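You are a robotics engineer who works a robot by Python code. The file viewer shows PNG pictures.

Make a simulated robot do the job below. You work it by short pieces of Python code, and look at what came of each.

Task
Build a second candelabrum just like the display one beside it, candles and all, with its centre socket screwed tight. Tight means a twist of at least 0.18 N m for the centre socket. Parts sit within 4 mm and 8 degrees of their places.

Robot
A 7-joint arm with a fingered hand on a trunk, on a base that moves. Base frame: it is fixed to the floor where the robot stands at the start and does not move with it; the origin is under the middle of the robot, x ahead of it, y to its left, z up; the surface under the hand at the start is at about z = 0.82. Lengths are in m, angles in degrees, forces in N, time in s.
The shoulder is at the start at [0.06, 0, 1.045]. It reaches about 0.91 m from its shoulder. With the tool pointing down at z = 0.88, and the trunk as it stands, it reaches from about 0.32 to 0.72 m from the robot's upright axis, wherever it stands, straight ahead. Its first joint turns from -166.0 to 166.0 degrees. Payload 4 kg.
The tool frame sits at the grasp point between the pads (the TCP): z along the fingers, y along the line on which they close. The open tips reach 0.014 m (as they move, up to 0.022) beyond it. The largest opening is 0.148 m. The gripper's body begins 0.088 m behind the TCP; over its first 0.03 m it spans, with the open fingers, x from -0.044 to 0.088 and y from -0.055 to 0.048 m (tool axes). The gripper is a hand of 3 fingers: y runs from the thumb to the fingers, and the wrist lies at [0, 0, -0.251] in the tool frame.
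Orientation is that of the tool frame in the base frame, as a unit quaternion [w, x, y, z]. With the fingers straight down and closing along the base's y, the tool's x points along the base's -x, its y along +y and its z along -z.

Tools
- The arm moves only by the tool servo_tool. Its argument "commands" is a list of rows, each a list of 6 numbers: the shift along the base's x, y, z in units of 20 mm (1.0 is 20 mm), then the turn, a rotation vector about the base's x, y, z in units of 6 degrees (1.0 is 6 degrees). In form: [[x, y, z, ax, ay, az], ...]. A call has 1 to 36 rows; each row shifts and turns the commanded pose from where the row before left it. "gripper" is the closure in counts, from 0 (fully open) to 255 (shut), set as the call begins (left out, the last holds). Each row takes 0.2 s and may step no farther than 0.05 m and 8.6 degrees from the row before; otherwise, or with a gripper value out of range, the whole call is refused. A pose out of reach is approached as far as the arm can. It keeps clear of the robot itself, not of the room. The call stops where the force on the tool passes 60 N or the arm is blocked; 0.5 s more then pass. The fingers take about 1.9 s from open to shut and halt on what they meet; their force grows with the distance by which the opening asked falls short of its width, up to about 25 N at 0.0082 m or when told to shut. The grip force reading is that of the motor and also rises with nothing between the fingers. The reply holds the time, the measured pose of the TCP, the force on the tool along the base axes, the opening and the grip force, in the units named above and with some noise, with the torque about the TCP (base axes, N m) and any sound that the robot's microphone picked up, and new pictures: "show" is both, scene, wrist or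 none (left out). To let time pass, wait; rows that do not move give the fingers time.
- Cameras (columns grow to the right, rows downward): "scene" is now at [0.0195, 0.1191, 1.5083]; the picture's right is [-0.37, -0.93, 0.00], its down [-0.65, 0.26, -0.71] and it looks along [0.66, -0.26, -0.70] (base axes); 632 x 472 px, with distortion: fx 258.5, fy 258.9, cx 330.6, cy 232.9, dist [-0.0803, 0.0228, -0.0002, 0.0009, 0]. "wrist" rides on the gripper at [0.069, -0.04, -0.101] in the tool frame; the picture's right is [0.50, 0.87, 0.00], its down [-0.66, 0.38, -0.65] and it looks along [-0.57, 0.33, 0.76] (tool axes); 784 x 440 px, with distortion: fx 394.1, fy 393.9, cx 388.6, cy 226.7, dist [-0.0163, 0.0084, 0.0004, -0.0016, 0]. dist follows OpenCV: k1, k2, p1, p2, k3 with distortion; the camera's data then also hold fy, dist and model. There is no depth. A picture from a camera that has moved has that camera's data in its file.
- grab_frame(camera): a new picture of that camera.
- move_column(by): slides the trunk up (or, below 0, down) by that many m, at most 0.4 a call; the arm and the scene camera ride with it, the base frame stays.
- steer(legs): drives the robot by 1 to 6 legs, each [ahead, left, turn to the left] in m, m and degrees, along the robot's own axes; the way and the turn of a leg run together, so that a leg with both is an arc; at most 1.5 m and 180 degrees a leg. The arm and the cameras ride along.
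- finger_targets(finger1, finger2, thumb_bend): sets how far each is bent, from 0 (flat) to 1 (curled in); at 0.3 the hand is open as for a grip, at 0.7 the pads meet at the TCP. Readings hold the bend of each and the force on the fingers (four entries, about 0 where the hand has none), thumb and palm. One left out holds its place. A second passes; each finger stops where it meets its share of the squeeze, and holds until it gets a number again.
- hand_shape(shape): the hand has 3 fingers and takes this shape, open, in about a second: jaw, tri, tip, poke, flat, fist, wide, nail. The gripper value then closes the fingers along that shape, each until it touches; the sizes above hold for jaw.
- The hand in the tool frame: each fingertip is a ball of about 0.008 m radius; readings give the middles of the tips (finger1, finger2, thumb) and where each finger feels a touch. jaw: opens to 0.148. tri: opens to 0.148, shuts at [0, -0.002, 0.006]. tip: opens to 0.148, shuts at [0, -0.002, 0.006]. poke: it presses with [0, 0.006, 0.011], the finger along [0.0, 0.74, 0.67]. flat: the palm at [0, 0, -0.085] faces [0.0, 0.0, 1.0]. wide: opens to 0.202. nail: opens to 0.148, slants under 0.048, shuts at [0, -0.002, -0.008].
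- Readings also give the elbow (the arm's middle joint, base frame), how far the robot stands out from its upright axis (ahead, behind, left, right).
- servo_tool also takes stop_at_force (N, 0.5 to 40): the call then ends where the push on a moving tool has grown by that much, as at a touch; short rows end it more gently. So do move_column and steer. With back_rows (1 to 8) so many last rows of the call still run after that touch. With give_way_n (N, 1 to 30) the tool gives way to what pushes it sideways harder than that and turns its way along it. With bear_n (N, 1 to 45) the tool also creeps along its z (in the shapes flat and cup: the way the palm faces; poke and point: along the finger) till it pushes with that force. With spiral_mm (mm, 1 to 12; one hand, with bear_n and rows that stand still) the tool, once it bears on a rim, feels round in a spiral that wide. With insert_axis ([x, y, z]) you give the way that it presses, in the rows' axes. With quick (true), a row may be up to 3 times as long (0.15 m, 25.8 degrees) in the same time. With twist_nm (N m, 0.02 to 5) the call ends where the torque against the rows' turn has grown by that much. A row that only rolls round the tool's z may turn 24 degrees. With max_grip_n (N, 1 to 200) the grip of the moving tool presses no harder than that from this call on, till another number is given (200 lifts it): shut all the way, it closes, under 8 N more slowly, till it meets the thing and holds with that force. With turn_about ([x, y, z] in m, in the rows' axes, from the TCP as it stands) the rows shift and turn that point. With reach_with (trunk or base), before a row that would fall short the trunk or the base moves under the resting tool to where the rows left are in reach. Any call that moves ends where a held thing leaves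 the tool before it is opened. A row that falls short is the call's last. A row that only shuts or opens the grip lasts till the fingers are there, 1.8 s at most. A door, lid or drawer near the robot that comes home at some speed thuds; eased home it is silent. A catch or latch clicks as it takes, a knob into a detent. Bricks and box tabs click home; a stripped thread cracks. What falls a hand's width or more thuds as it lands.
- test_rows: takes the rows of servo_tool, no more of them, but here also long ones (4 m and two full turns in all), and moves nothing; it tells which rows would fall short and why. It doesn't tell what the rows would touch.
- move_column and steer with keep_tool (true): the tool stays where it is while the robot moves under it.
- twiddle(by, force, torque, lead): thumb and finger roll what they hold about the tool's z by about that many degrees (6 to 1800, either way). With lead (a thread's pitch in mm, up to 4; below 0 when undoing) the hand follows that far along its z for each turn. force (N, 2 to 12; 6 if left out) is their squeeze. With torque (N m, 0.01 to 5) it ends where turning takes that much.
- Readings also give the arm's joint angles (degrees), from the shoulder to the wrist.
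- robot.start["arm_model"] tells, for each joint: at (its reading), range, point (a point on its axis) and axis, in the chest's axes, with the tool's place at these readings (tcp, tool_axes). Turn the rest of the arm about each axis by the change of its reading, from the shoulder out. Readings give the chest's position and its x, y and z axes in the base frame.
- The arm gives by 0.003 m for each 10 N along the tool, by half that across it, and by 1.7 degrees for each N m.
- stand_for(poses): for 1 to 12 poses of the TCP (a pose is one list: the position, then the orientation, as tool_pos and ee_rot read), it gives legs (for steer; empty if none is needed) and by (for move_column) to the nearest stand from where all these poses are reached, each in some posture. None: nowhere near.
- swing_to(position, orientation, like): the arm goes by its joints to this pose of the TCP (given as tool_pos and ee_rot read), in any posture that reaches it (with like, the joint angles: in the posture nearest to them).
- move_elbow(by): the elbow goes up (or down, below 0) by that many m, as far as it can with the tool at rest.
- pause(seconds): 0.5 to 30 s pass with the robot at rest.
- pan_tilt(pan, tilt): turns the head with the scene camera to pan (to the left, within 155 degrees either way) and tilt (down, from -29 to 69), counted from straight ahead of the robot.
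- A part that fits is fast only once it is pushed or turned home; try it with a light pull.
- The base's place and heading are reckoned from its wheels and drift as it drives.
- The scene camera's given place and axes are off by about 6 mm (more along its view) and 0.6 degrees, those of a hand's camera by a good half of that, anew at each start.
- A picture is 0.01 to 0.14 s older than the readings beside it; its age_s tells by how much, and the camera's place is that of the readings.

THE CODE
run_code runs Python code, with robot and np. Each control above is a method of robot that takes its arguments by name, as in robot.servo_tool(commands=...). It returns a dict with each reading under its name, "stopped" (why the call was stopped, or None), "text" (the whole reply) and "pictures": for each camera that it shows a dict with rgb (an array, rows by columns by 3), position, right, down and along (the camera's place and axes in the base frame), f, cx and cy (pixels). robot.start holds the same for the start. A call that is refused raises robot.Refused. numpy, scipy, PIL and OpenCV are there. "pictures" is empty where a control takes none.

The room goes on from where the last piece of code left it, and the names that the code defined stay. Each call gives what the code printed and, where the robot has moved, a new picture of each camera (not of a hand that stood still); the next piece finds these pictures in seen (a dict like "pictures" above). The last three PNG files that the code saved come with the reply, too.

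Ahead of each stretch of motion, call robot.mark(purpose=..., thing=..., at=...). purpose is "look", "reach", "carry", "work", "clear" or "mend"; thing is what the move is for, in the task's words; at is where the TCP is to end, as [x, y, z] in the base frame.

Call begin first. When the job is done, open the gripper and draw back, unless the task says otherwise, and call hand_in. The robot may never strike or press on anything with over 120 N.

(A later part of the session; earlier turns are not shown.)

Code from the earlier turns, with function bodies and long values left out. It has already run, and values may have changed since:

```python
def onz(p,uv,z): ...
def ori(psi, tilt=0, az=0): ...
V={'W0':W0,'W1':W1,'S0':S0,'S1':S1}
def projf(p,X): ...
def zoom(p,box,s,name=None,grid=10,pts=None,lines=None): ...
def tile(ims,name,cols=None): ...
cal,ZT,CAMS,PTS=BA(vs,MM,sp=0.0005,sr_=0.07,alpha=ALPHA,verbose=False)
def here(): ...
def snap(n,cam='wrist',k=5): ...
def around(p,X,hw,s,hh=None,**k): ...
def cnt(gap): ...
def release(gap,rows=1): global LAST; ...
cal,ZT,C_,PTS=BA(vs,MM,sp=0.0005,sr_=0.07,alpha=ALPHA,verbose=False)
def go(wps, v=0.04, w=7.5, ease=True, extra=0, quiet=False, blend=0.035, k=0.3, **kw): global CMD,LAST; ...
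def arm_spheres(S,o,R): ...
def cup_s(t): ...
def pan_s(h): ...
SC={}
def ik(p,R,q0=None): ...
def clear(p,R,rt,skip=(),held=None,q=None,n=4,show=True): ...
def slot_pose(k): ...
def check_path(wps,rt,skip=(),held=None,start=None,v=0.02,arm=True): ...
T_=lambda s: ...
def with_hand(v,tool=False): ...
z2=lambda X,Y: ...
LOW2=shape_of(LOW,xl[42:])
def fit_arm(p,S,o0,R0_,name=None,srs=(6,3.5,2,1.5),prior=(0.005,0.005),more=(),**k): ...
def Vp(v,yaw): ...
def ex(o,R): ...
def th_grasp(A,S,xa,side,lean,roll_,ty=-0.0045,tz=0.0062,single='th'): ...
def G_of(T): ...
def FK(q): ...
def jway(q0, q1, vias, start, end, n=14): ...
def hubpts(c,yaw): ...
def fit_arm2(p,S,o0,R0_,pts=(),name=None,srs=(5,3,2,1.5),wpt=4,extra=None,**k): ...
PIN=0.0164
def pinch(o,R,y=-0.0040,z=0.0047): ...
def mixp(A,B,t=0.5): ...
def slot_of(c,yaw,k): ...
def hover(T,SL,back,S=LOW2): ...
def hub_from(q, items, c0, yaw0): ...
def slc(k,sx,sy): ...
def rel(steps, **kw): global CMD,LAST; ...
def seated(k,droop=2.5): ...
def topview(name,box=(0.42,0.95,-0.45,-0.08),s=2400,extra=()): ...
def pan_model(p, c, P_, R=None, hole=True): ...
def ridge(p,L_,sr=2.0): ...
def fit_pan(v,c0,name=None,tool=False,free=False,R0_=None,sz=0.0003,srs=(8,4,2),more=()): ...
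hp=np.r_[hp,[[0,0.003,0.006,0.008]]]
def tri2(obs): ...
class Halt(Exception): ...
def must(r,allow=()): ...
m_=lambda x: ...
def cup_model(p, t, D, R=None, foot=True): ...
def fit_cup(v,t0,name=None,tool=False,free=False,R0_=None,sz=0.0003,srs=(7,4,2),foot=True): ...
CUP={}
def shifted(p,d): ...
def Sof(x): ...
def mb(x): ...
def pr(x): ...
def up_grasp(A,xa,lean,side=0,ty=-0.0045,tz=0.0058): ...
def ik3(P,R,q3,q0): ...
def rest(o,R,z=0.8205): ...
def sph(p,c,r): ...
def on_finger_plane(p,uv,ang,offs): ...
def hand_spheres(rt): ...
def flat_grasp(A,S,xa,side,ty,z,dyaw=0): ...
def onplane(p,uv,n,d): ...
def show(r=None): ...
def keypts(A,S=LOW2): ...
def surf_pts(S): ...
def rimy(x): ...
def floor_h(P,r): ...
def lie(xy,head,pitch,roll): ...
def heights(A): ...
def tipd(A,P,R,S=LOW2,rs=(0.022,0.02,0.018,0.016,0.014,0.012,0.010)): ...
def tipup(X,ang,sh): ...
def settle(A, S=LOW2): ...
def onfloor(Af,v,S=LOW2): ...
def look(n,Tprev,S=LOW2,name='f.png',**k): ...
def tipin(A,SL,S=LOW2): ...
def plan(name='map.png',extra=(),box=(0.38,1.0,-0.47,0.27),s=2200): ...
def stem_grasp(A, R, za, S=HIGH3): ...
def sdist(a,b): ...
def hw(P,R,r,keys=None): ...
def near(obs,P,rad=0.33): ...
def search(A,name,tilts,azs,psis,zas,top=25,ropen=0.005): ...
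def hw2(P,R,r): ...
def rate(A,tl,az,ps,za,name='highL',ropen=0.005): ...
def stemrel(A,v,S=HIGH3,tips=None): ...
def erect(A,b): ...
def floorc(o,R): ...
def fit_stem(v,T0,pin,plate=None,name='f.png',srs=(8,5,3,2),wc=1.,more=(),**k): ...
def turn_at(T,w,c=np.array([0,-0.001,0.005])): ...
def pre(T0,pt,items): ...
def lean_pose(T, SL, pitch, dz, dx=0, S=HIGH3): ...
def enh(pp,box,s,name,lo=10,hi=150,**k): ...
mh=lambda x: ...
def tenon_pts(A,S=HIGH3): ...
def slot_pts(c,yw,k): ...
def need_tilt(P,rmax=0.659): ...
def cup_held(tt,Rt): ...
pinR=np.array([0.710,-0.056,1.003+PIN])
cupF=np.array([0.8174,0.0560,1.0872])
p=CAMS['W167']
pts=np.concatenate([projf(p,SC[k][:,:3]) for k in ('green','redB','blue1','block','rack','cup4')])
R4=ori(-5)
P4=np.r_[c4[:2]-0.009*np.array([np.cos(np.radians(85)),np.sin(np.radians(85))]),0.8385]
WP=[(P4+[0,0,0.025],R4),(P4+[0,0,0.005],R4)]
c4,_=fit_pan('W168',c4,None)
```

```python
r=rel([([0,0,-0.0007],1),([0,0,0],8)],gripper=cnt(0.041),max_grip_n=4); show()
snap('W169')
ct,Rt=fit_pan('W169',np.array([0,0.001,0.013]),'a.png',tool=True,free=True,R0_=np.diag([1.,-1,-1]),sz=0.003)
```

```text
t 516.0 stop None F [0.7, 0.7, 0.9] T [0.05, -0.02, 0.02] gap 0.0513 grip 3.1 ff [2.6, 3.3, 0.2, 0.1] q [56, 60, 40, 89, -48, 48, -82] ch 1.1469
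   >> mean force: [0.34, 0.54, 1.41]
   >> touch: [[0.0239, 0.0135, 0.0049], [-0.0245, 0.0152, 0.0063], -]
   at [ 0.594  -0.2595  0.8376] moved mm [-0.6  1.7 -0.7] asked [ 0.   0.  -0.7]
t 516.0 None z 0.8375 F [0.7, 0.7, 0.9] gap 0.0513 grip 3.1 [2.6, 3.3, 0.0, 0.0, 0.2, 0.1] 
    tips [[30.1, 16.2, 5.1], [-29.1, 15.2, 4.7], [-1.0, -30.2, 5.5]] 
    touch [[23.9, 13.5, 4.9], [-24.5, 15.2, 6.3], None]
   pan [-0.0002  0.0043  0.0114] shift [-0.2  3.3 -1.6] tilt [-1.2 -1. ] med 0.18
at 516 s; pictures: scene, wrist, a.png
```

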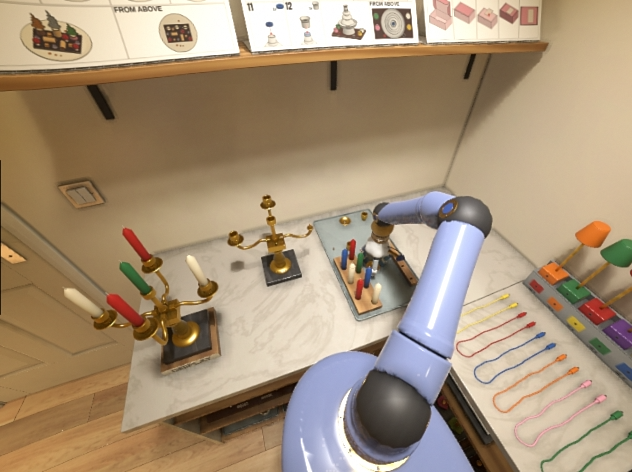

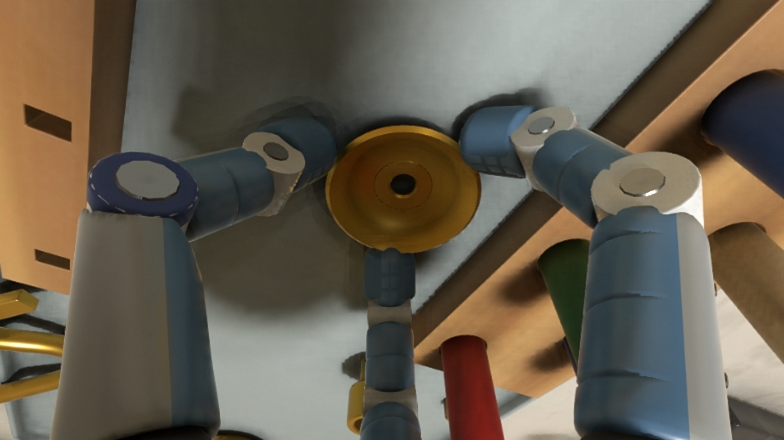

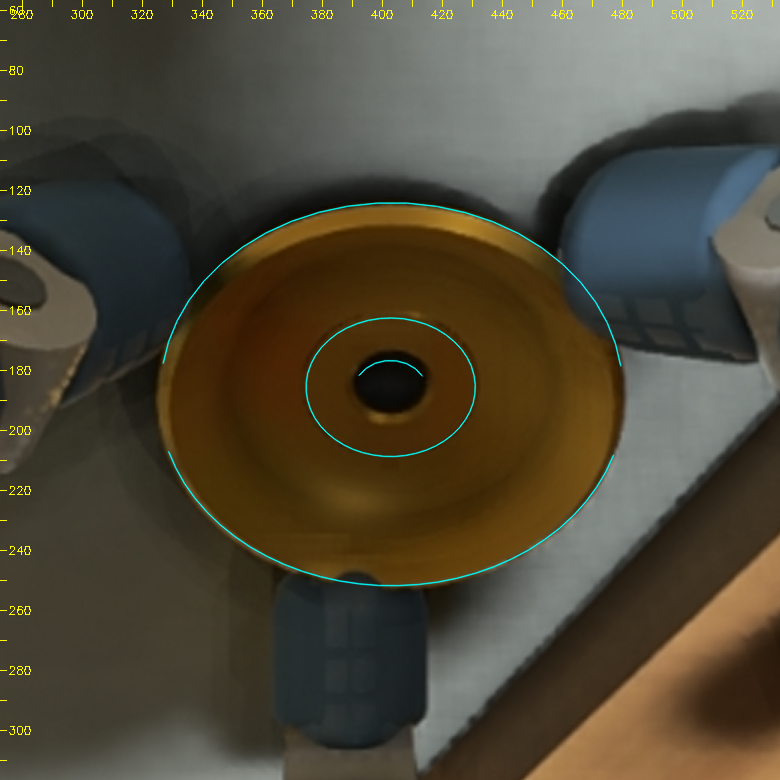

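```python
r=rel([([0,0,0],4)],gripper=cnt(0.041),max_grip_n=5); show()
snap('W170')
ct,Rt=fit_pan('W170',ct,'a.png',tool=True,free=True,R0_=np.diag([1.,-1,-1]),sz=0.003)
```

```text
t 519.1 stop None F [-0.6, 0.4, 0.8] T [-0.01, -0.02, -0.02] gap 0.0501 grip 5.1 ff [3.7, 3.5, 0.4, 0.1] q [56, 60, 40, 89, -48, 48, -83] ch 1.1469
   >> mean force: [0.18, 0.37, 1.39]
   >> touch: [[0.0232, 0.0138, 0.0056], [-0.0239, 0.0135, 0.0063], [-0.0001, -0.0221, 0.005]]
   at [ 0.5939 -0.2595  0.8376] moved mm [-0.1  0.   0. ] asked [0. 0. 0.]
t 519.1 None z 0.8375 F [-0.6, 0.4, 0.8] gap 0.0501 grip 5.1 [3.7, 3.5, 0.0, 0.1, 0.4, 0.1] 
    tips [[29.6, 15.4, 5.6], [-29.1, 15.2, 4.7], [0.4, -29.1, 4.5]] 
    touch [[23.2, 13.8, 5.6], [-23.9, 13.5, 6.3], [-0.1, -22.1, 5.0]]
   pan [-0.0003  0.0037  0.0111] shift [-0.1 -0.6 -0.3] tilt [-1.  -0.7] med 0.18
at 519 s; pictures: scene, wrist, a.png
```

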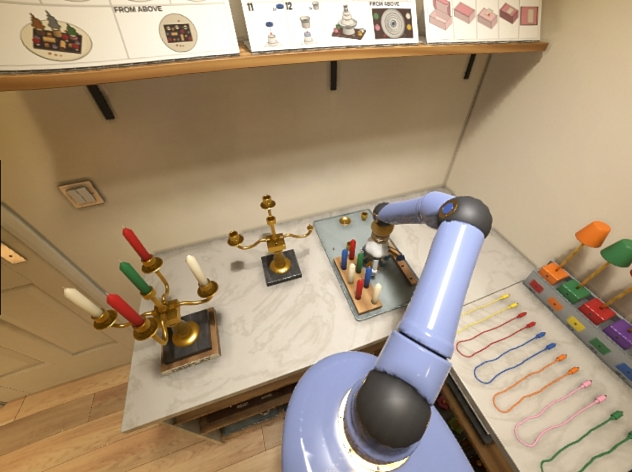

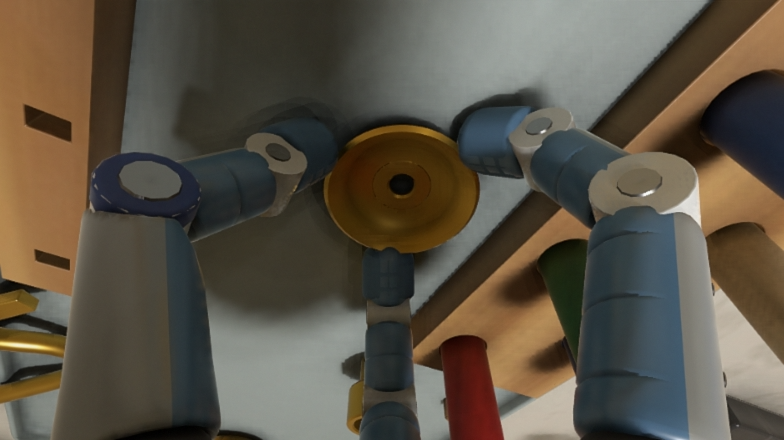

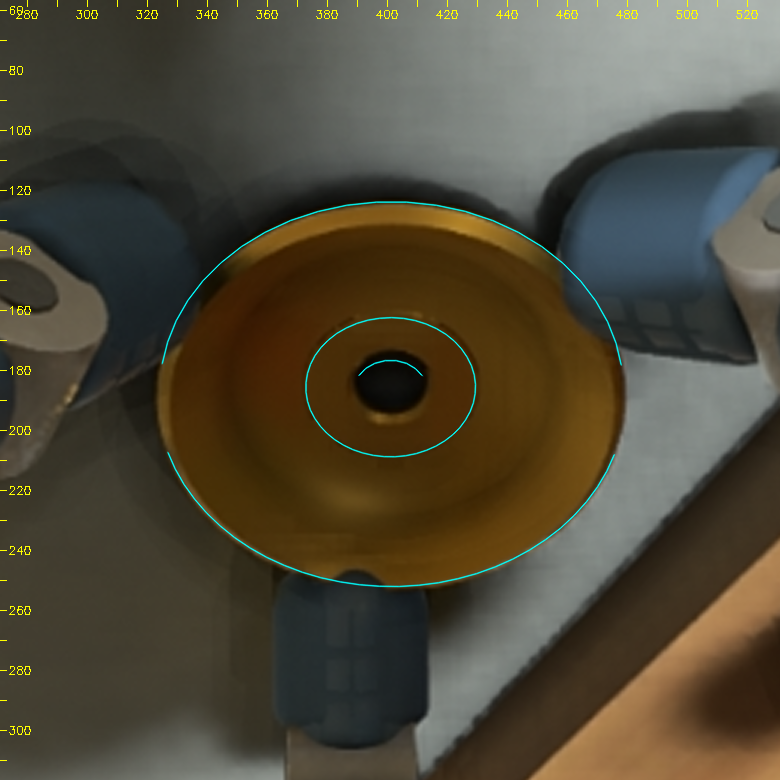

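```python
r=rel([([0,0,0],2)],gripper=cnt(0.036),max_grip_n=4); show()
snap('W171')
ct,Rt=fit_pan('W171',ct,None,tool=True,free=True,R0_=np.diag([1.,-1,-1]),sz=0.003)
```

```text
t 519.8 stop None F [0.6, 0.9, 0.6] T [0.03, 0.0, -0.04] gap 0.0501 grip 4.1 ff [3.6, 3.5, 0.2, 0.0] q [56, 60, 40, 89, -48, 48, -83] ch 1.1469
   >> mean force: [0.05, 0.38, 1.01]
   >> touch: [[0.0236, 0.0141, 0.006], [-0.0243, 0.014, 0.006], [-0.0001, -0.0215, 0.0052]]
   at [ 0.594  -0.2595  0.8375] moved mm [ 0.1 -0.  -0. ] asked [0. 0. 0.]
t 519.8 None z 0.8375 F [0.6, 0.9, 0.6] gap 0.0501 grip 4.1 [3.6, 3.5, 0.0, 0.1, 0.2, 0.0] 
    tips [[29.6, 15.4, 5.6], [-29.1, 15.2, 4.7], [0.4, -29.1, 4.5]] 
    touch [[23.6, 14.1, 6.0], [-24.3, 14.0, 6.0], [-0.1, -21.5, 5.2]]
   pan [-0.      0.0036  0.0108] shift [ 0.2 -0.1 -0.3] tilt [-0.8 -0.8] med 0.22
at 520 s; pictures: scene, wrist
```

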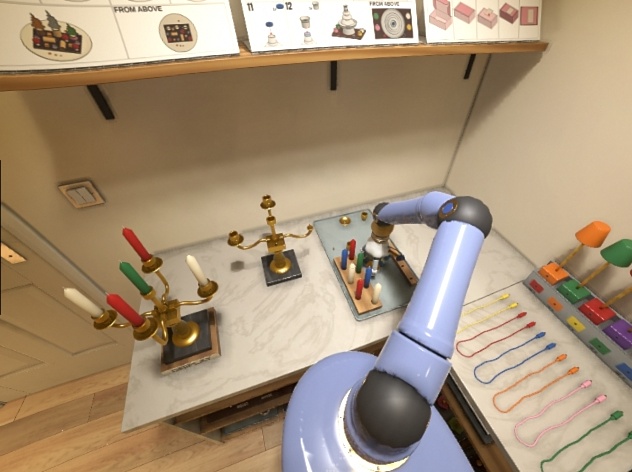

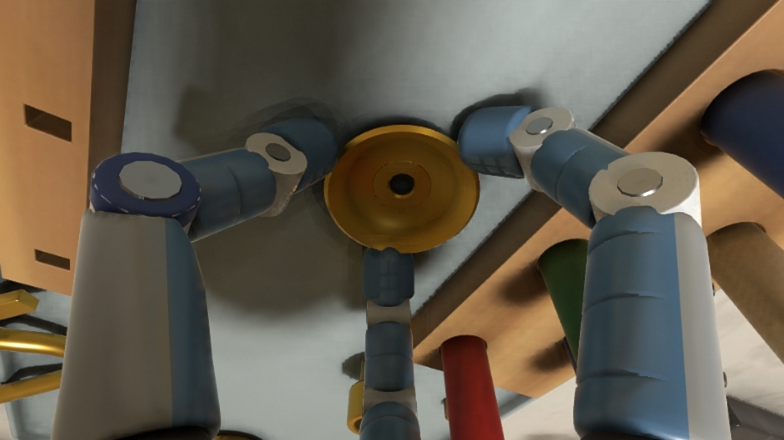

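```python
robot.mark(purpose='mend',thing='drip pan',at=[0.5943,-0.2562,0.838])
p0,R0h=here(); d=R0h@np.array([ct[0],ct[1]-0.0004,0]);d[2]=0
clear(p0+d,R0h,0.038,skip=('pan4',),n=8)
r=rel([([0,0,0.0008],1),([0,0,0],1),(d,1),([0,0,0],1)],gripper=cnt(0.059)); show()
snap('W172')
ct,Rt=fit_pan('W172',np.array([0,0.0005,0.0125]),None,tool=True,free=False,R0_=np.diag([1.,-1,-1]),sz=0.001)
```

```text
reach 0.519  thtip/floor -2.0 f2tip/floor -1.7 f1tip/floor -1.7 f2/floor 2.5 f1/floor 2.5 th/floor 3.4 palm/green 5.9 f1/block 10.3
t 521.2 stop None F [-0.3, 1.3, 0.8] T [0.03, -0.03, 0.0] gap 0.0592 grip 0.1 ff [0.2, 0.5, 0.0, 0.0] q [56, 60, 39, 89, -48, 48, -82] ch 1.1469
   >> touch: [-, [-0.0325, 0.0182, 0.0149], -]
   at [ 0.5955 -0.2571  0.8397] moved mm [1.5 2.4 2.1] asked [0.3 3.1 0.8]
t 521.2 None z 0.8396 F [-0.3, 1.3, 0.8] gap 0.0592 grip 0.1 [0.2, 0.5, 0.0, 0.0, 0.0, 0.0] 
    tips [[32.8, 18.6, 6.3], [-32.7, 18.9, 6.2], [0.2, -36.2, 5.6]] 
    touch [None, [-32.5, 18.2, 14.9], None]
   pan [-0.0009  0.0027  0.0133] shift [-0.9  2.2  0.8] tilt [ 0.  -0.1] med 0.29
at 521 s; pictures: scene, wrist
```

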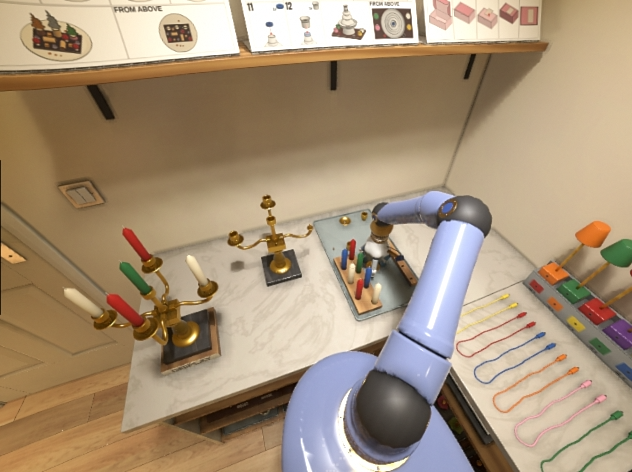

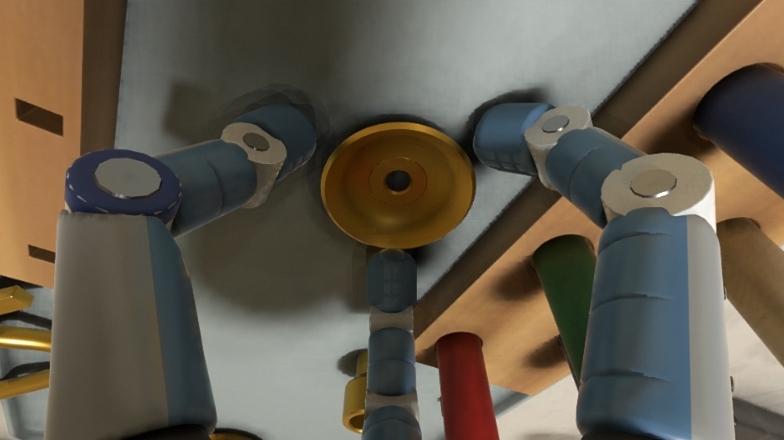

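```python
p0,R0h=here(); d=R0h@np.array([ct[0],ct[1]-0.0002,0]);d[2]=0
clear(p0+d,R0h,0.037,skip=('pan4',),n=8)
r=rel([(d,1),([0,0,-0.0017],1)]); 
snap('W173'); ct,Rt=fit_pan('W173',np.array([0,0.0005,0.0125]),None,tool=True,free=False,R0_=np.diag([1.,-1,-1]),sz=0.001)
if abs(ct[1])<0.0018:
    r=rel([([0,0,0],5)],gripper=cnt(0.040),max_grip_n=4); show()
    snap('W174'); ct,Rt=fit_pan('W174',ct,'a.png',tool=True,free=True,R0_=np.diag([1.,-1,-1]),sz=0.003)
```

```text
reach 0.520  thtip/floor 0.2 f2tip/floor 0.4 f1tip/floor 0.5 f2/floor 4.6 f1/floor 4.7 palm/green 5.0 th/floor 5.6 f1/block 10.1
t 521.7 stop None F [0.2, -0.2, 4.3] T [0.02, 0.04, -0.01] gap 0.0586 grip 0.1 ff [2.2, 1.3, 0.0, 0.1] q [56, 60, 39, 89, -48, 48, -82] ch 1.1469
   >> touch: [[0.0335, 0.018, 0.0148], [-0.0323, 0.018, 0.0142], -]
   at [ 0.5965 -0.2552  0.8394] moved mm [ 1.   1.9 -0.3] asked [ 1.1  2.5 -1.7]
   pan [ 0.     -0.0001  0.0133] shift [ 0.  -0.6  0.8] tilt [ 0.  -0.1] med 0.31
t 523.1 stop None F [-0.9, 0.9, 3.8] T [0.08, 0.08, 0.01] gap 0.0486 grip 3.9 ff [5.1, 4.2, 3.2, 0.1] q [56, 60, 39, 89, -48, 48, -82] ch 1.1469
   >> mean force: [-0.09, 0.32, 2.92]
   >> touch: [[0.0251, 0.0155, 0.0086], [-0.023, 0.0141, 0.0083], [0.0004, -0.025, 0.0048]]
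   at [ 0.5965 -0.2548  0.8391] moved mm [ 0.   0.4 -0.3] asked [0. 0. 0.]
t 523.1 None z 0.8387 F [-0.9, 0.9, 3.8] gap 0.0486 grip 3.9 [5.1, 4.2, 0.1, 0.0, 3.2, 0.1] 
    tips [[27.9, 15.0, 6.2], [-28.6, 16.3, 4.6], [0.1, -31.1, 6.6]] 
    touch [[25.1, 15.5, 8.6], [-23.0, 14.1, 8.3], [0.4, -25.0, 4.8]]
   pan [-0.      0.0008  0.012 ] shift [-0.   0.9 -1.3] tilt [ 1.  -0.9] med 0.12
at 523 s; pictures: scene, wrist, a.png
```

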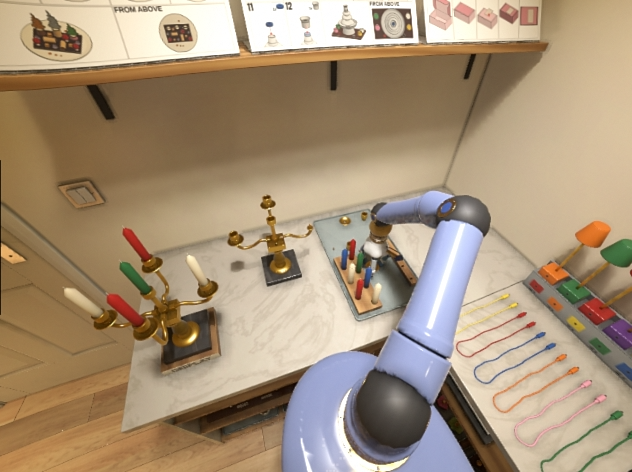

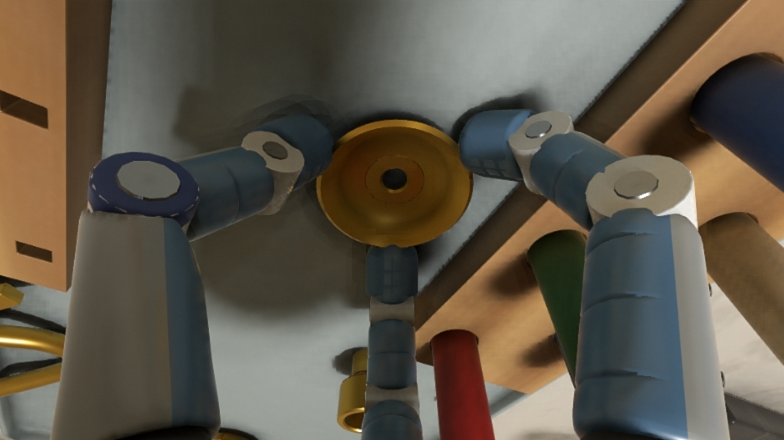

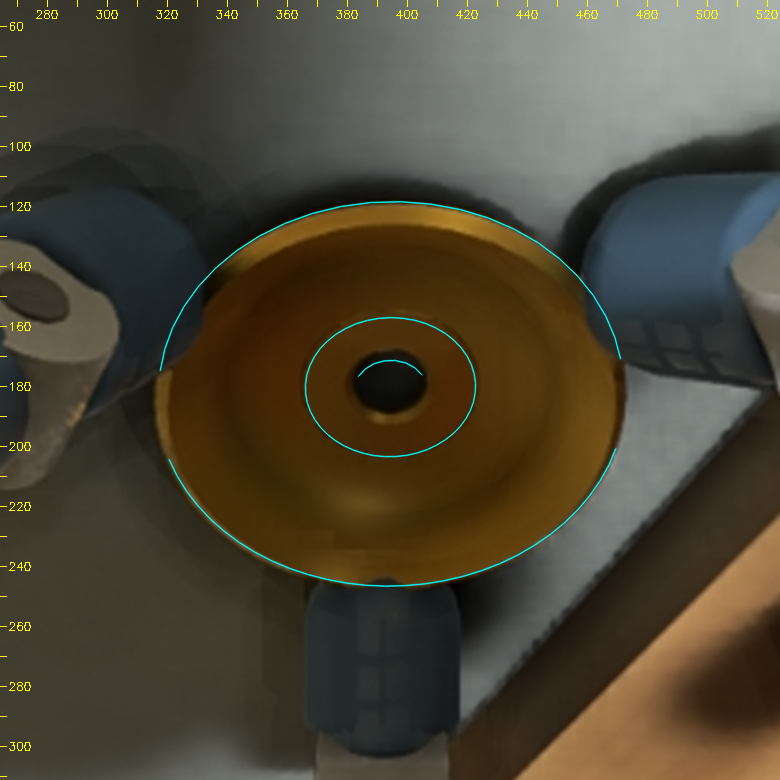

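```python
tile([around(CAMS[v],pinR[None],30,10,pts=projf(CAMS[v],pinR)) for v in ('W150','W151','W163','W166')],'a.png',2)
AR=fit_arm(with_hand('W166'),LOW2,*slot_pose(3),name='b.png',more=[with_hand('W151'),with_hand('W150'),with_hand('W163')])
print(AR[0]+AR[1]@[LOW2['L'],0,LOW2['H']+PIN],AR[1][:,2])
```

```text
arm fit: shift mm [ 0.6  -0.78  0.26] turn [1.09 0.01 0.74] med px 0.29 sd [0.07 0.08 0.22] [0.14 0.07 0.04]
[ 0.7116 -0.0563  1.0198] [ 0.0002 -0.019   0.9998]
at 523 s; pictures: a.png, b.png
```

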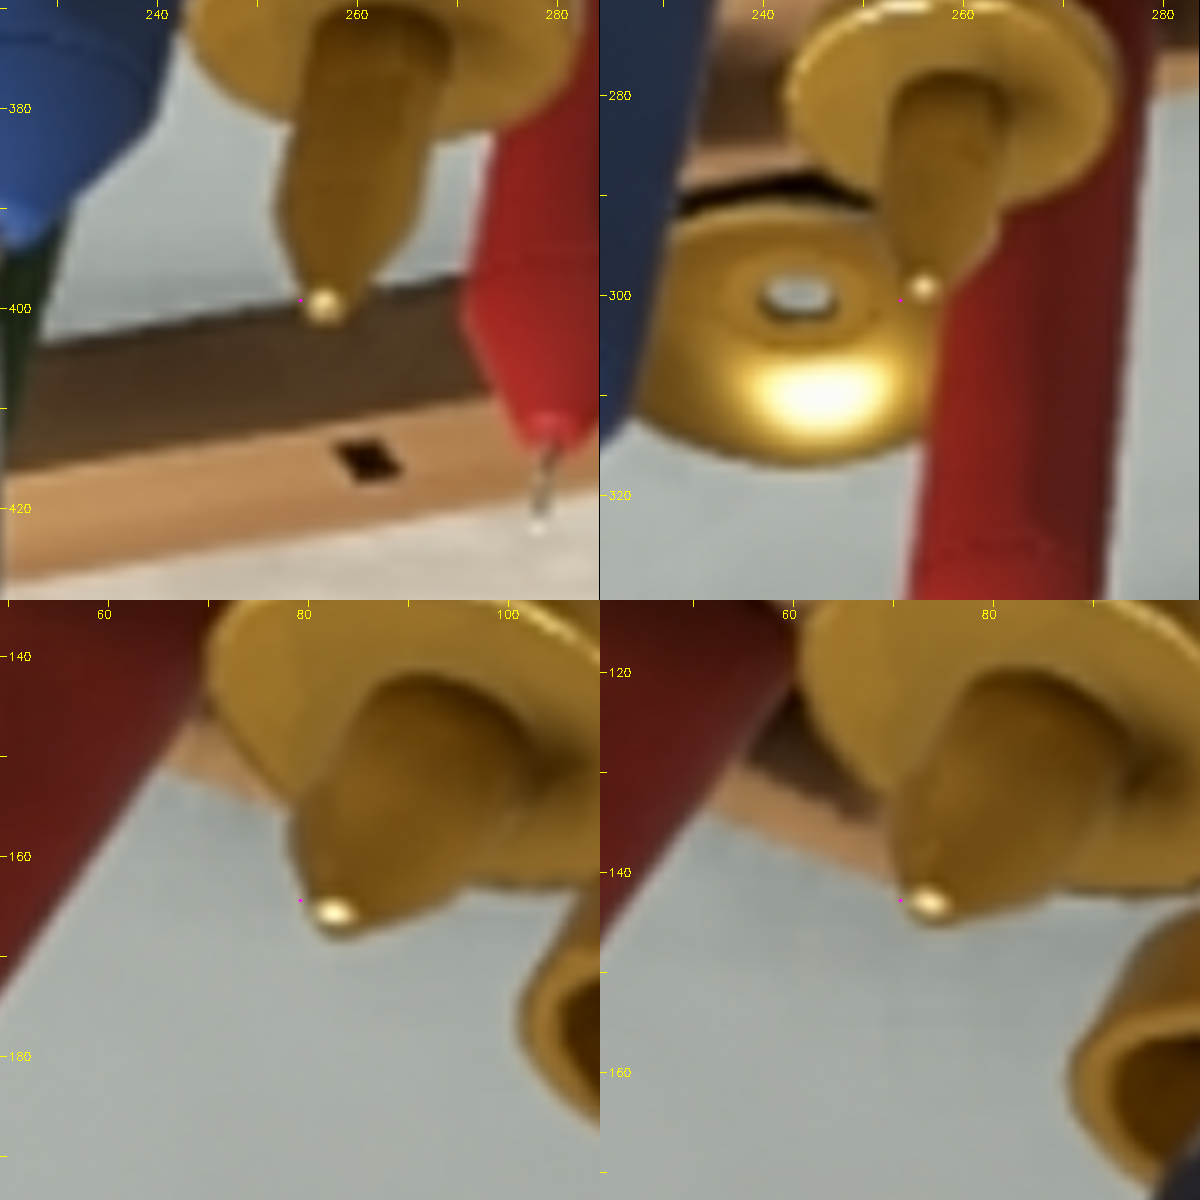

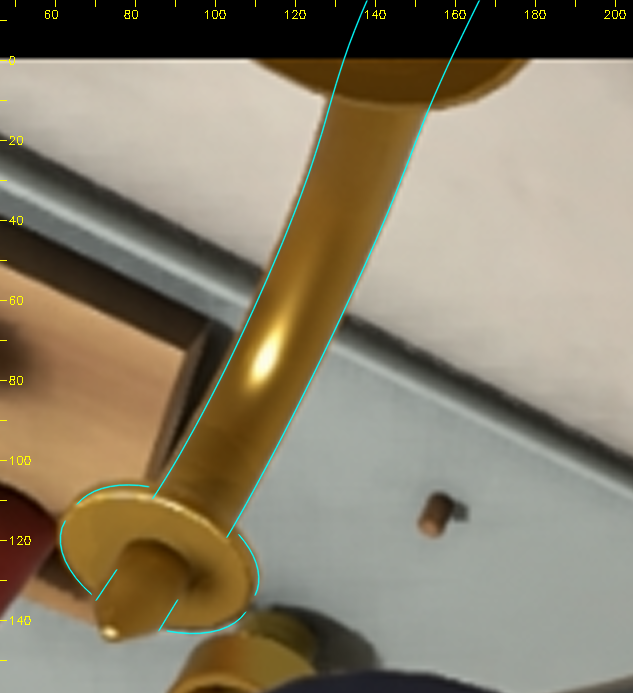

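```python
pinR=AR[0]+AR[1]@[LOW2['L'],0,LOW2['H']+PIN]; plR=AR[0]+AR[1]@[LOW2['L'],0,LOW2['H']]; SC['low2']=arm_spheres(LOW2,*AR)
robot.mark(purpose='carry',thing='drip pan',at=[0.7116,-0.0563,1.017])
r=must(rel([([0,0,0.004],2),([0,-0.001,0.005],1)])); show()
snap('W175'); ct,Rt=fit_pan('W175',ct,None,tool=True,free=True,R0_=np.diag([1.,-1,-1]),sz=0.003)
assert ct[2]<0.0129
p0,R0h=here(); Rh=ori(8); Ph=pinR+[0,0,0.030]-Rh@ct
WP=[(p0+[0,-0.008,0.04],R0h),(np.array([0.605,-0.262,1.01]),ori(-3)),(np.array([0.68,-0.12,1.075]),ori(5)),(Ph,Rh)]
check_path(WP,0.032,skip=('pan4',),held=hp)
must(go(WP,v=0.04)); show()
snap('W176'); ct,Rt=fit_pan('W176',ct,'a.png',tool=True,free=True,R0_=np.diag([1.,-1,-1]),sz=0.003)
v=V['W176']; hw_=v['tcp']+v['R']@ct; print('hole-pin',((hw_-pinR)*1e3).round(1))
around(CAMS['W176'],pinR[None],50,8,pts=projf(CAMS['W176'],np.array([pinR,plR])),name='b.png');
```

```text
t 524.0 stop None F [0.0, -0.9, -0.6] T [-0.01, 0.01, 0.0] gap 0.0485 grip 4.0 ff [2.9, 3.0, 3.0, 0.1] q [56, 59, 40, 89, -47, 48, -82] ch 1.1469
   >> touch: [[0.0232, 0.0143, 0.005], [-0.0213, 0.014, 0.0053], [0.0, -0.0253, 0.0042]]
   at [ 0.5948 -0.2549  0.8455] moved mm [-1.7 -0.1  6.4] asked [ 0. -1.  9.]
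t 524.0 None z 0.8461 F [0.0, -0.9, -0.6] gap 0.0485 grip 4.0 [2.9, 3.0, 0.0, 0.1, 3.0, 0.1] 
    tips [[27.9, 15.0, 6.2], [-26.6, 15.9, 4.9], [-0.4, -31.1, 5.4]] 
    touch [[23.2, 14.3, 5.0], [-21.3, 14.0, 5.3], [0.0, -25.3, 4.2]]
   pan [-0.0001  0.0009  0.0122] shift [-0.   0.1  0.2] tilt [ 1.4 -0.3] med 0.17
   path rows 21 max reach 0.591 palm/green 17.5@0 f2/redB 18.6@0 f1/blue1 21.9@0 thtip/floor 25.2@0 f2tip/floor 25.2@0 f1tip/floor 25.3@0 q6 max 72 q7 -116..-103
t 526.9 stop None F [0.3, 0.6, 0.2] T [-0.03, -0.02, -0.02] gap 0.0482 grip 4.1 ff [3.4, 3.2, 3.0, 0.1] q [32, 49, 52, 68, -38, 79, -82] ch 1.1464
   >> touch: [[0.024, 0.014, 0.0049], [-0.0206, 0.0137, 0.0049], [-0.0001, -0.0251, 0.0042]]
   at [ 0.7087 -0.0558  1.0636] err mm [-3.   1.4  1.6] deg [-0.15 -0.21 -0.2 ]
t 526.9 None z 1.0633 F [0.3, 0.6, 0.2] gap 0.0482 grip 4.1 [3.4, 3.2, 0.1, 0.0, 3.0, 0.1] 
    tips [[27.9, 15.0, 6.2], [-26.0, 15.9, 6.3], [-0.4, -31.1, 5.4]] 
    touch [[24.0, 14.0, 4.9], [-20.6, 13.7, 4.9], [-0.1, -25.1, 4.2]]
   pan [0.0001 0.0007 0.0117] shift [ 0.2 -0.2 -0.6] tilt [ 2.6 -0.8] med 0.13
hole-pin [-3.1  1.2 32.1]
at 527 s; pictures: scene, wrist, a.png, b.png
```

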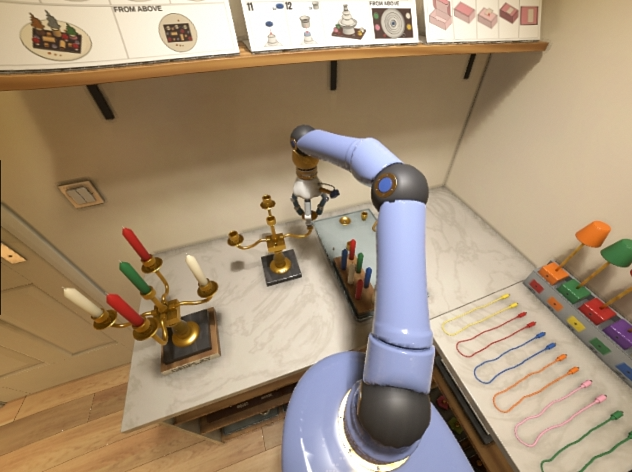

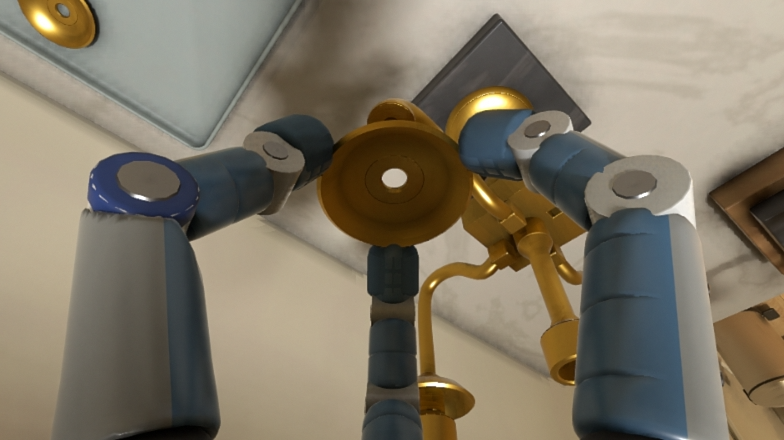

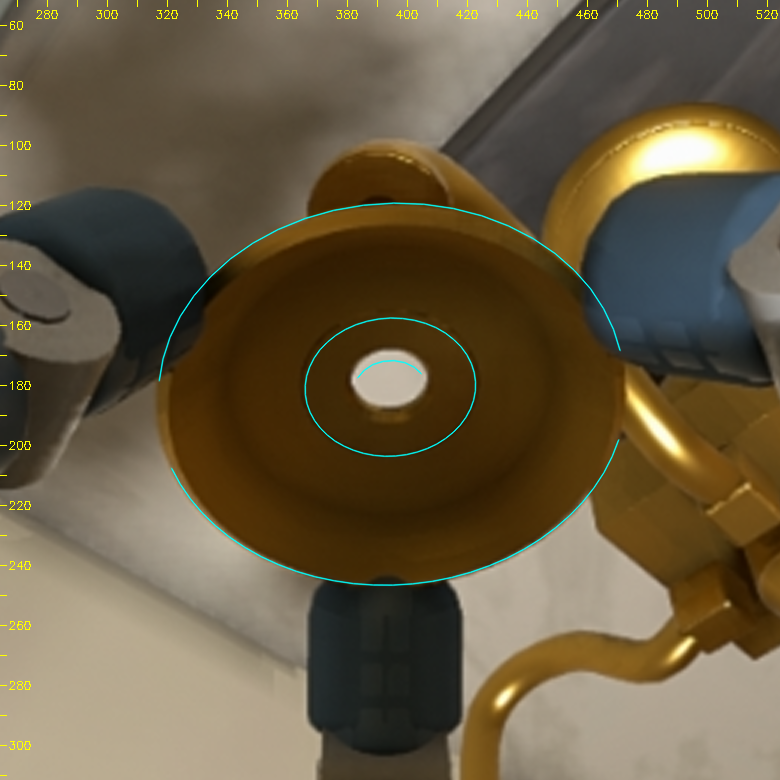

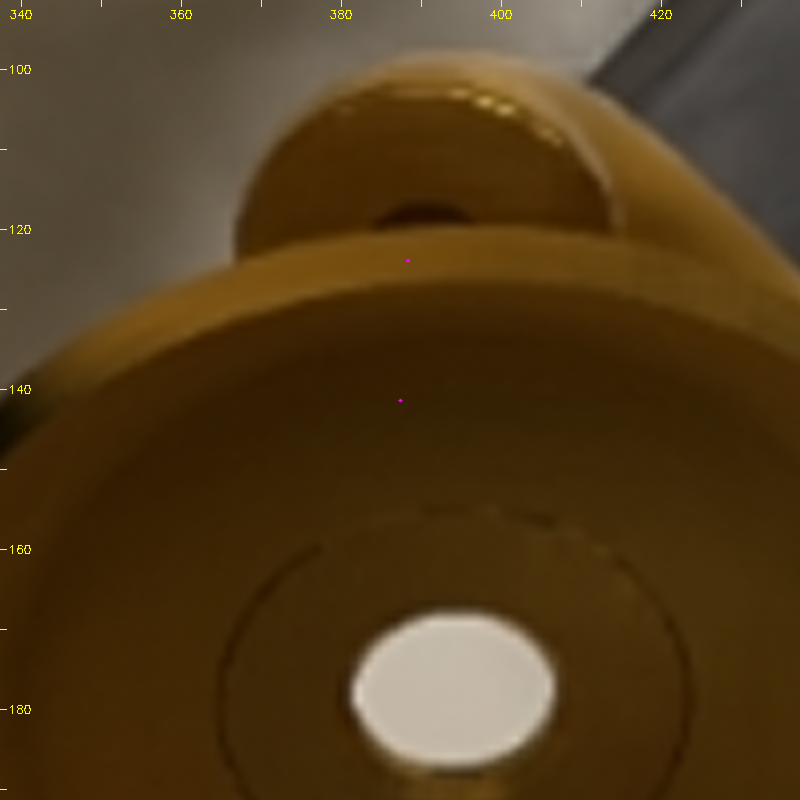

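```python
pl=onz(CAMS['W176'],(390.7,123.7),plR[2]); print(pl,plR)
tg=pinR+0.8*(pl-plR)
must(go([(tg+[0,0,0.007]-Rh@ct,Rh)],v=0.012))
e=here()[0]+Rh@ct-tg; print(e*1e3)
assert np.hypot(*e[:2])<0.0018
r=go([(tg+[0,0,0.0]-Rh@ct,Rh),(np.r_[tg[:2]+[0,0.0002],plR[2]+0.0035]-Rh@ct,Rh)],v=0.005,ease=False,blend=0.002,stop_at_force=2.0); show()
snap('W177')
```

```text
[ 0.7109 -0.0552  1.0034] [ 0.7116 -0.056   1.0034]
t 527.9 stop None F [-0.3, -0.4, 0.8] T [0.01, 0.0, 0.01] gap 0.0481 grip 4.1 ff [3.6, 3.3, 2.6, 0.0] q [32, 51, 51, 69, -39, 76, -81] ch 1.1464
   >> touch: [[0.0222, 0.0153, 0.005], [-0.022, 0.0142, 0.0052], [0.0001, -0.025, 0.0034]]
   at [ 0.7112 -0.0558  1.0395] err mm [-0.1  0.5  1.1] deg [-0.18 -0.25  0.36]
[-0.0753  0.5162  8.0552]
t 529.4 stop None F [-0.3, 0.0, 0.1] T [0.02, 0.02, 0.0] gap 0.0484 grip 3.7 ff [3.5, 3.3, 2.5, 0.0] q [32, 52, 50, 71, -39, 73, -81] ch 1.1464
   >> touch: [[0.0221, 0.0153, 0.0045], [-0.022, 0.0142, 0.0049], [0.0002, -0.0247, 0.004]]
   at [ 0.7127 -0.0563  1.0192] err mm [ 1.4 -0.1  0.6] deg [-0.14 -0.33  0.32]
t 529.4 None z 1.0191 F [-0.3, 0.0, 0.1] gap 0.0484 grip 3.7 [3.5, 3.3, 0.0, 0.0, 2.5, 0.0] 
    tips [[27.9, 15.0, 6.2], [-26.0, 15.9, 6.3], [-0.4, -31.1, 5.4]] 
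    touch [[22.1, 15.3, 4.5], [-22.0, 14.2, 4.9], [0.2, -24.7, 4.0]]
at 529 s; pictures: scene, wrist
```

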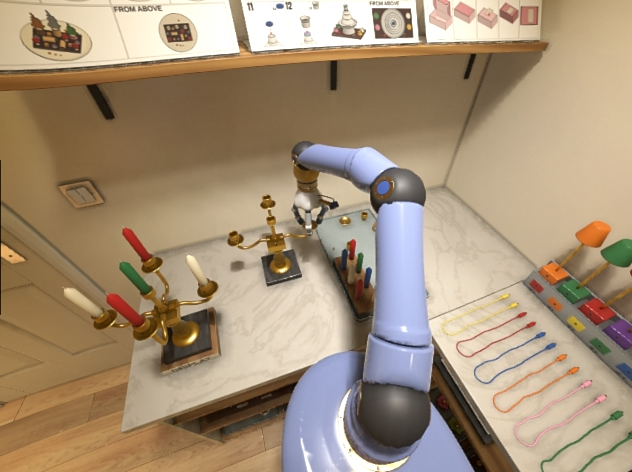

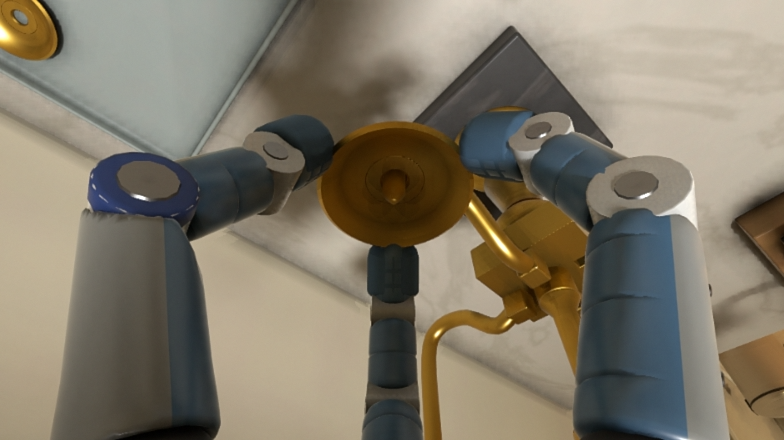

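```python
SC.pop('pan4',None); SC['panR']=pan_s(np.r_[tg[:2],plR[2]+0.002])
t1=np.array(CUP['cup1']); print(need_tilt(t1+[0,0,-0.003],0.661))
for ps in range(-70,70,10):
    R=ori(ps,30.5,-26.7);P=np.r_[t1[:2],0.852]-0.0058*R[:,2]
    print(ps,end='');clear(P,R,0.029,skip=('cup1',),n=5,q=ik(P,R)[0])
```

```text
(np.float64(31.0), np.float64(-26.71254424642112))
-70   reach 0.659 q [ 28  84   5  26  -6  40 -45] thtip/floor 8.4 th/floor 11.8 th/highR 13.5 f1tip/floor 14.3 f1/floor 17.0
-60   reach 0.659 q [ 28  84   5  26  -6  40 -55] thtip/floor 10.4 f1tip/floor 11.9 th/highR 13.5 th/floor 14.1 f1/floor 14.2
-50   reach 0.659 q [ 28  84   5  26  -6  40 -65] f1tip/floor 9.7 f1/floor 11.7 thtip/floor 12.7 th/highR 14.5 th/floor 16.6
-40   reach 0.659 q [ 28  84   5  26  -7  40 -75] f1tip/floor 7.8 f1/floor 9.5 thtip/floor 15.1 th/highR 16.3 th/floor 19.2
-30   reach 0.659 q [ 28  84   6  26  -7  40 -85] f1tip/floor 6.2 f1/floor 7.6 thtip/floor 17.7 th/highR 18.9 thtip/rim 19.9
-20   reach 0.659 q [ 28  84   6  26  -7  40 -95] f1tip/floor 5.0 f1/floor 6.2 thtip/floor 20.2 thtip/rim 20.3 th/highR 21.3
-10   reach 0.659 q [  28   84    6   26   -7   40 -105] f1tip/floor 4.2 f1/floor 5.3 thtip/rim 21.5 thtip/floor 22.8 th/highR 23.0
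0   reach 0.659 q [  28   84    6   26   -8   40 -115] f1tip/floor 3.8 f1/floor 4.8 thtip/rim 23.3 thtip/floor 25.1 th/highR 26.2
10   reach 0.659 q [  28   84    6   26   -8   40 -125] f1tip/floor 3.9 f1/floor 4.9 f1/highR 20.5 f2tip/floor 24.3 thtip/rim 25.6
20   reach 0.659 q [  28   84    6   26   -8   40 -134] f1tip/floor 4.4 f1/floor 5.5 f1/highR 14.3 f2tip/floor 21.9 f2/floor 25.9
30   reach 0.659 q [  28   84    7   26   -8   40 -144] f1tip/floor 5.4 f1/floor 6.6 f1/highR 9.7 f2tip/floor 19.4 f2/floor 22.9
40   reach 0.659 q [  28   84    7   26   -8   40 -154] f1tip/floor 6.7 f1/highR 7.1 f1/floor 8.2 f2tip/floor 16.8 f2/floor 19.9
50   reach 0.659 q [  28   84    7   26   -9   40 -164] f1/highR 6.3 f1tip/floor 8.4 f1/floor 10.2 f2tip/floor 14.3 f2/floor 17.0
60   reach 0.659 q [  30   84   14   26  -17   41 -172] f1/highR 6.9 f1tip/floor 10.4 f2tip/floor 11.9 f1/floor 12.5 f2/floor 14.2
at 529 s; pictures: none, as the robot has not moved
```

```python
p0,R0h=here()
W1=[(p0+[-0.001,0,0.034],R0h)]
Rc=ori(-57,31,-26.7);dirc=np.array([np.cos(np.radians(-26.7)),np.sin(np.radians(-26.7)),0])
Pc=np.r_[t1[:2],0.8478]+0.0015*dirc-0.0058*Rc[:,2]
Hc=(Pc+[0,0,0.04]-0.003*dirc,Rc)
WP=[(np.array([0.75,-0.13,1.05]),ori(-8,8,-20)),(np.array([0.83,-0.325,0.96]),ori(-50,28,-26)),Hc]
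check_path(W1,0.0395);check_path(WP,0.032,start=W1[0]);check_path([(Pc,Rc)],0.032,start=Hc)
robot.mark(purpose='clear',thing='drip pan',at=[float(x) for x in W1[0][0]])
release(0.063,2)
must(go(W1,v=0.02)); snap('W178')
cR,RR_=fit_pan('W178',np.r_[tg[:2],plR[2]+0.002],'a.png',free=True,sz=0.001)
assert abs(cR[2]-plR[2]-0.002)<0.003 and RR_[2,2]>0.99
robot.mark(purpose='reach',thing='candle cup',at=[float(x) for x in Pc])
must(go(WP,v=0.04,gripper=cnt(0.048)))
snap('W179')
t1,_=fit_cup('W179',t1,'b.png')
```

```text
path rows 2 max reach 0.587 f1tip/panR 13.9@0 f2tip/panR 14.7@0 thtip/panR 15.0@0 f1/panR 19.5@0 f2/panR 20.3@0 th/panR 20.4@0 q6 max 70 q7 -103..-101
   path rows 20 max reach 0.653 f1tip/cup1 17.7@19 thtip/cup1 19.0@19 f1tip/low2 19.9@1 f1tip/panR 22.2@2 f1/cup1 22.8@19 f1/low2 23.3@1 q6 max 69 q7 -99..-59
   path rows 3 max reach 0.660 thtip/floor 6.0@2 f1tip/floor 6.2@2 f1tip/cup1 6.6@2 f1/floor 8.4@2 thtip/cup1 8.8@2 th/highR 9.0@2 q6 max 39 q7 -59..-57
released: gap 0.0626 F [0.0, 0.0, 0.1]
t 531.7 stop None F [0.8, 0.2, -0.2] T [-0.01, -0.04, 0.0] gap 0.0626 grip 0.1 ff [0.1, 0.0, 0.0, 0.1] q [32, 50, 51, 68, -38, 77, -82] ch 1.1464
   at [ 0.7128 -0.0549  1.0524] err mm [ 1.1  1.4 -0.8] deg [-0.   -0.03 -0.03]
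   pan [ 0.713  -0.0546  1.0057] shift [2.  1.1 0.3] tilt [-0.   1.2] med 0.08
t 534.7 stop None F [0.0, 0.2, -0.4] T [0.01, -0.03, 0.02] gap 0.0483 grip 0.1 ff [0.1, 0.0, 0.1, 0.0] q [35, 79, 32, 33, -40, 42, -46] ch 1.1471
   at [ 0.845  -0.3498  0.8938] err mm [-0.5  1.5  1. ] deg [ 0.05 -0.05 -0.18]
   cup top [ 0.8497 -0.3513  0.8592] shift [ 0.2  2.  -0.3] axis [-0.003  0.002  1.   ] med 0.44
at 535 s; pictures: scene, wrist, a.png, b.png
```

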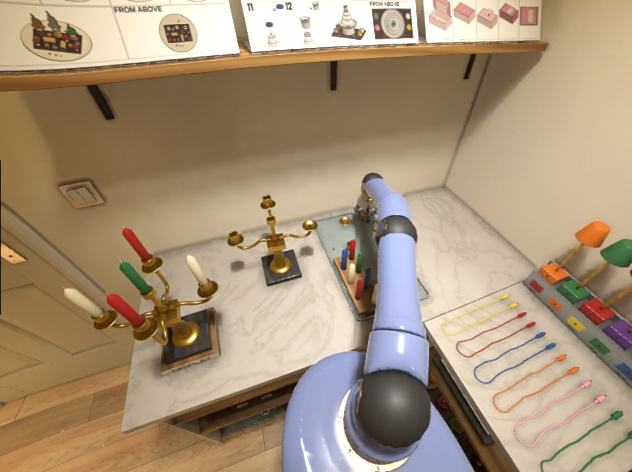

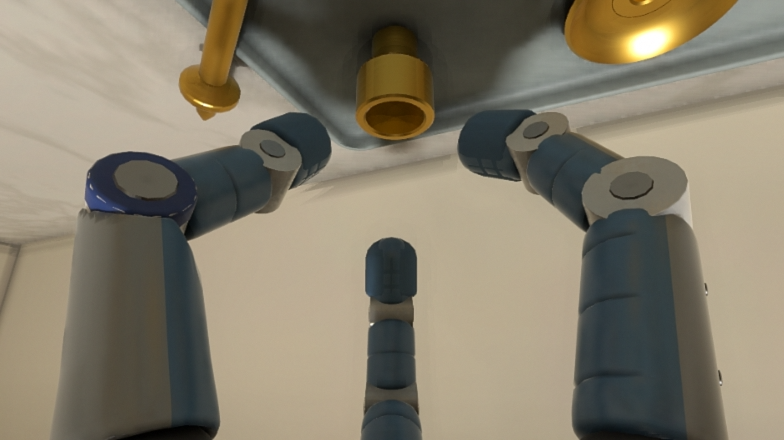

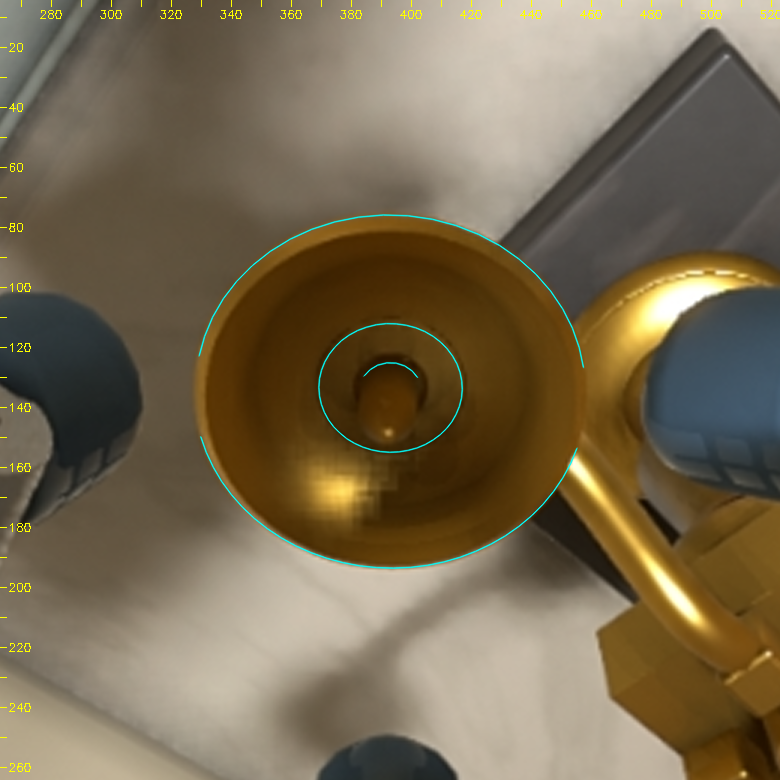

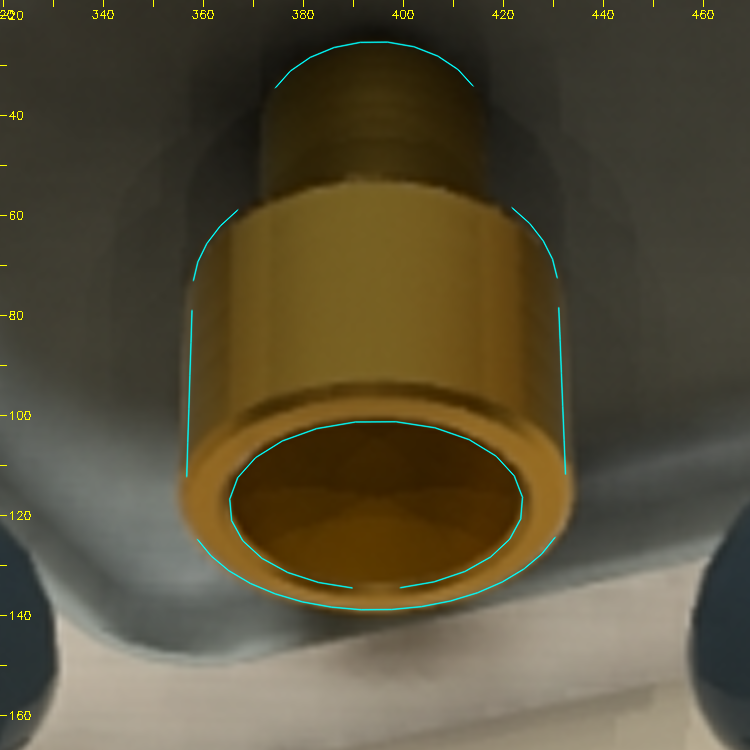

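```python
SC['panR']=pan_s(cR);SC['cup1']=cup_s(t1)
Pc=np.r_[t1[:2],0.8485]+0.0012*dirc-0.0058*Rc[:,2]
must(go([(Pc+[0,0,0.012],Rc),(Pc,Rc)],v=0.014,blend=0.005))
snap('W180'); t1b,_=fit_cup('W180',t1,'a.png',sz=0.0005)
v=V['W180']; tp=v['tcp']+np.array(v['tips'])@v['R'].T; print((tp-t1b).round(4), np.hypot(*(tp-t1b)[:,:2].T))
```

```text
t 535.9 stop None F [0.2, -0.4, -0.6] T [0.03, 0.05, 0.03] gap 0.0483 grip 0.0 ff [0.1, 0.1, 0.1, 0.0] q [33, 86, 32, 26, -40, 41, -48] ch 1.1471
   at [ 0.8489 -0.3498  0.8535] err mm [0.8 0.7 0. ] deg [ 0.08  0.07 -0.11]
   cup top [ 0.8497 -0.3514  0.8594] shift [ 0.  -0.2  0.2] axis [-0.001  0.001  1.   ] med 0.27
[[ 0.0022  0.0313 -0.0197]
 [ 0.0271 -0.0115  0.0052]
 [-0.0228 -0.0182 -0.0193]] [0.0314 0.0294 0.0292]
at 536 s; pictures: scene, wrist, a.png
```

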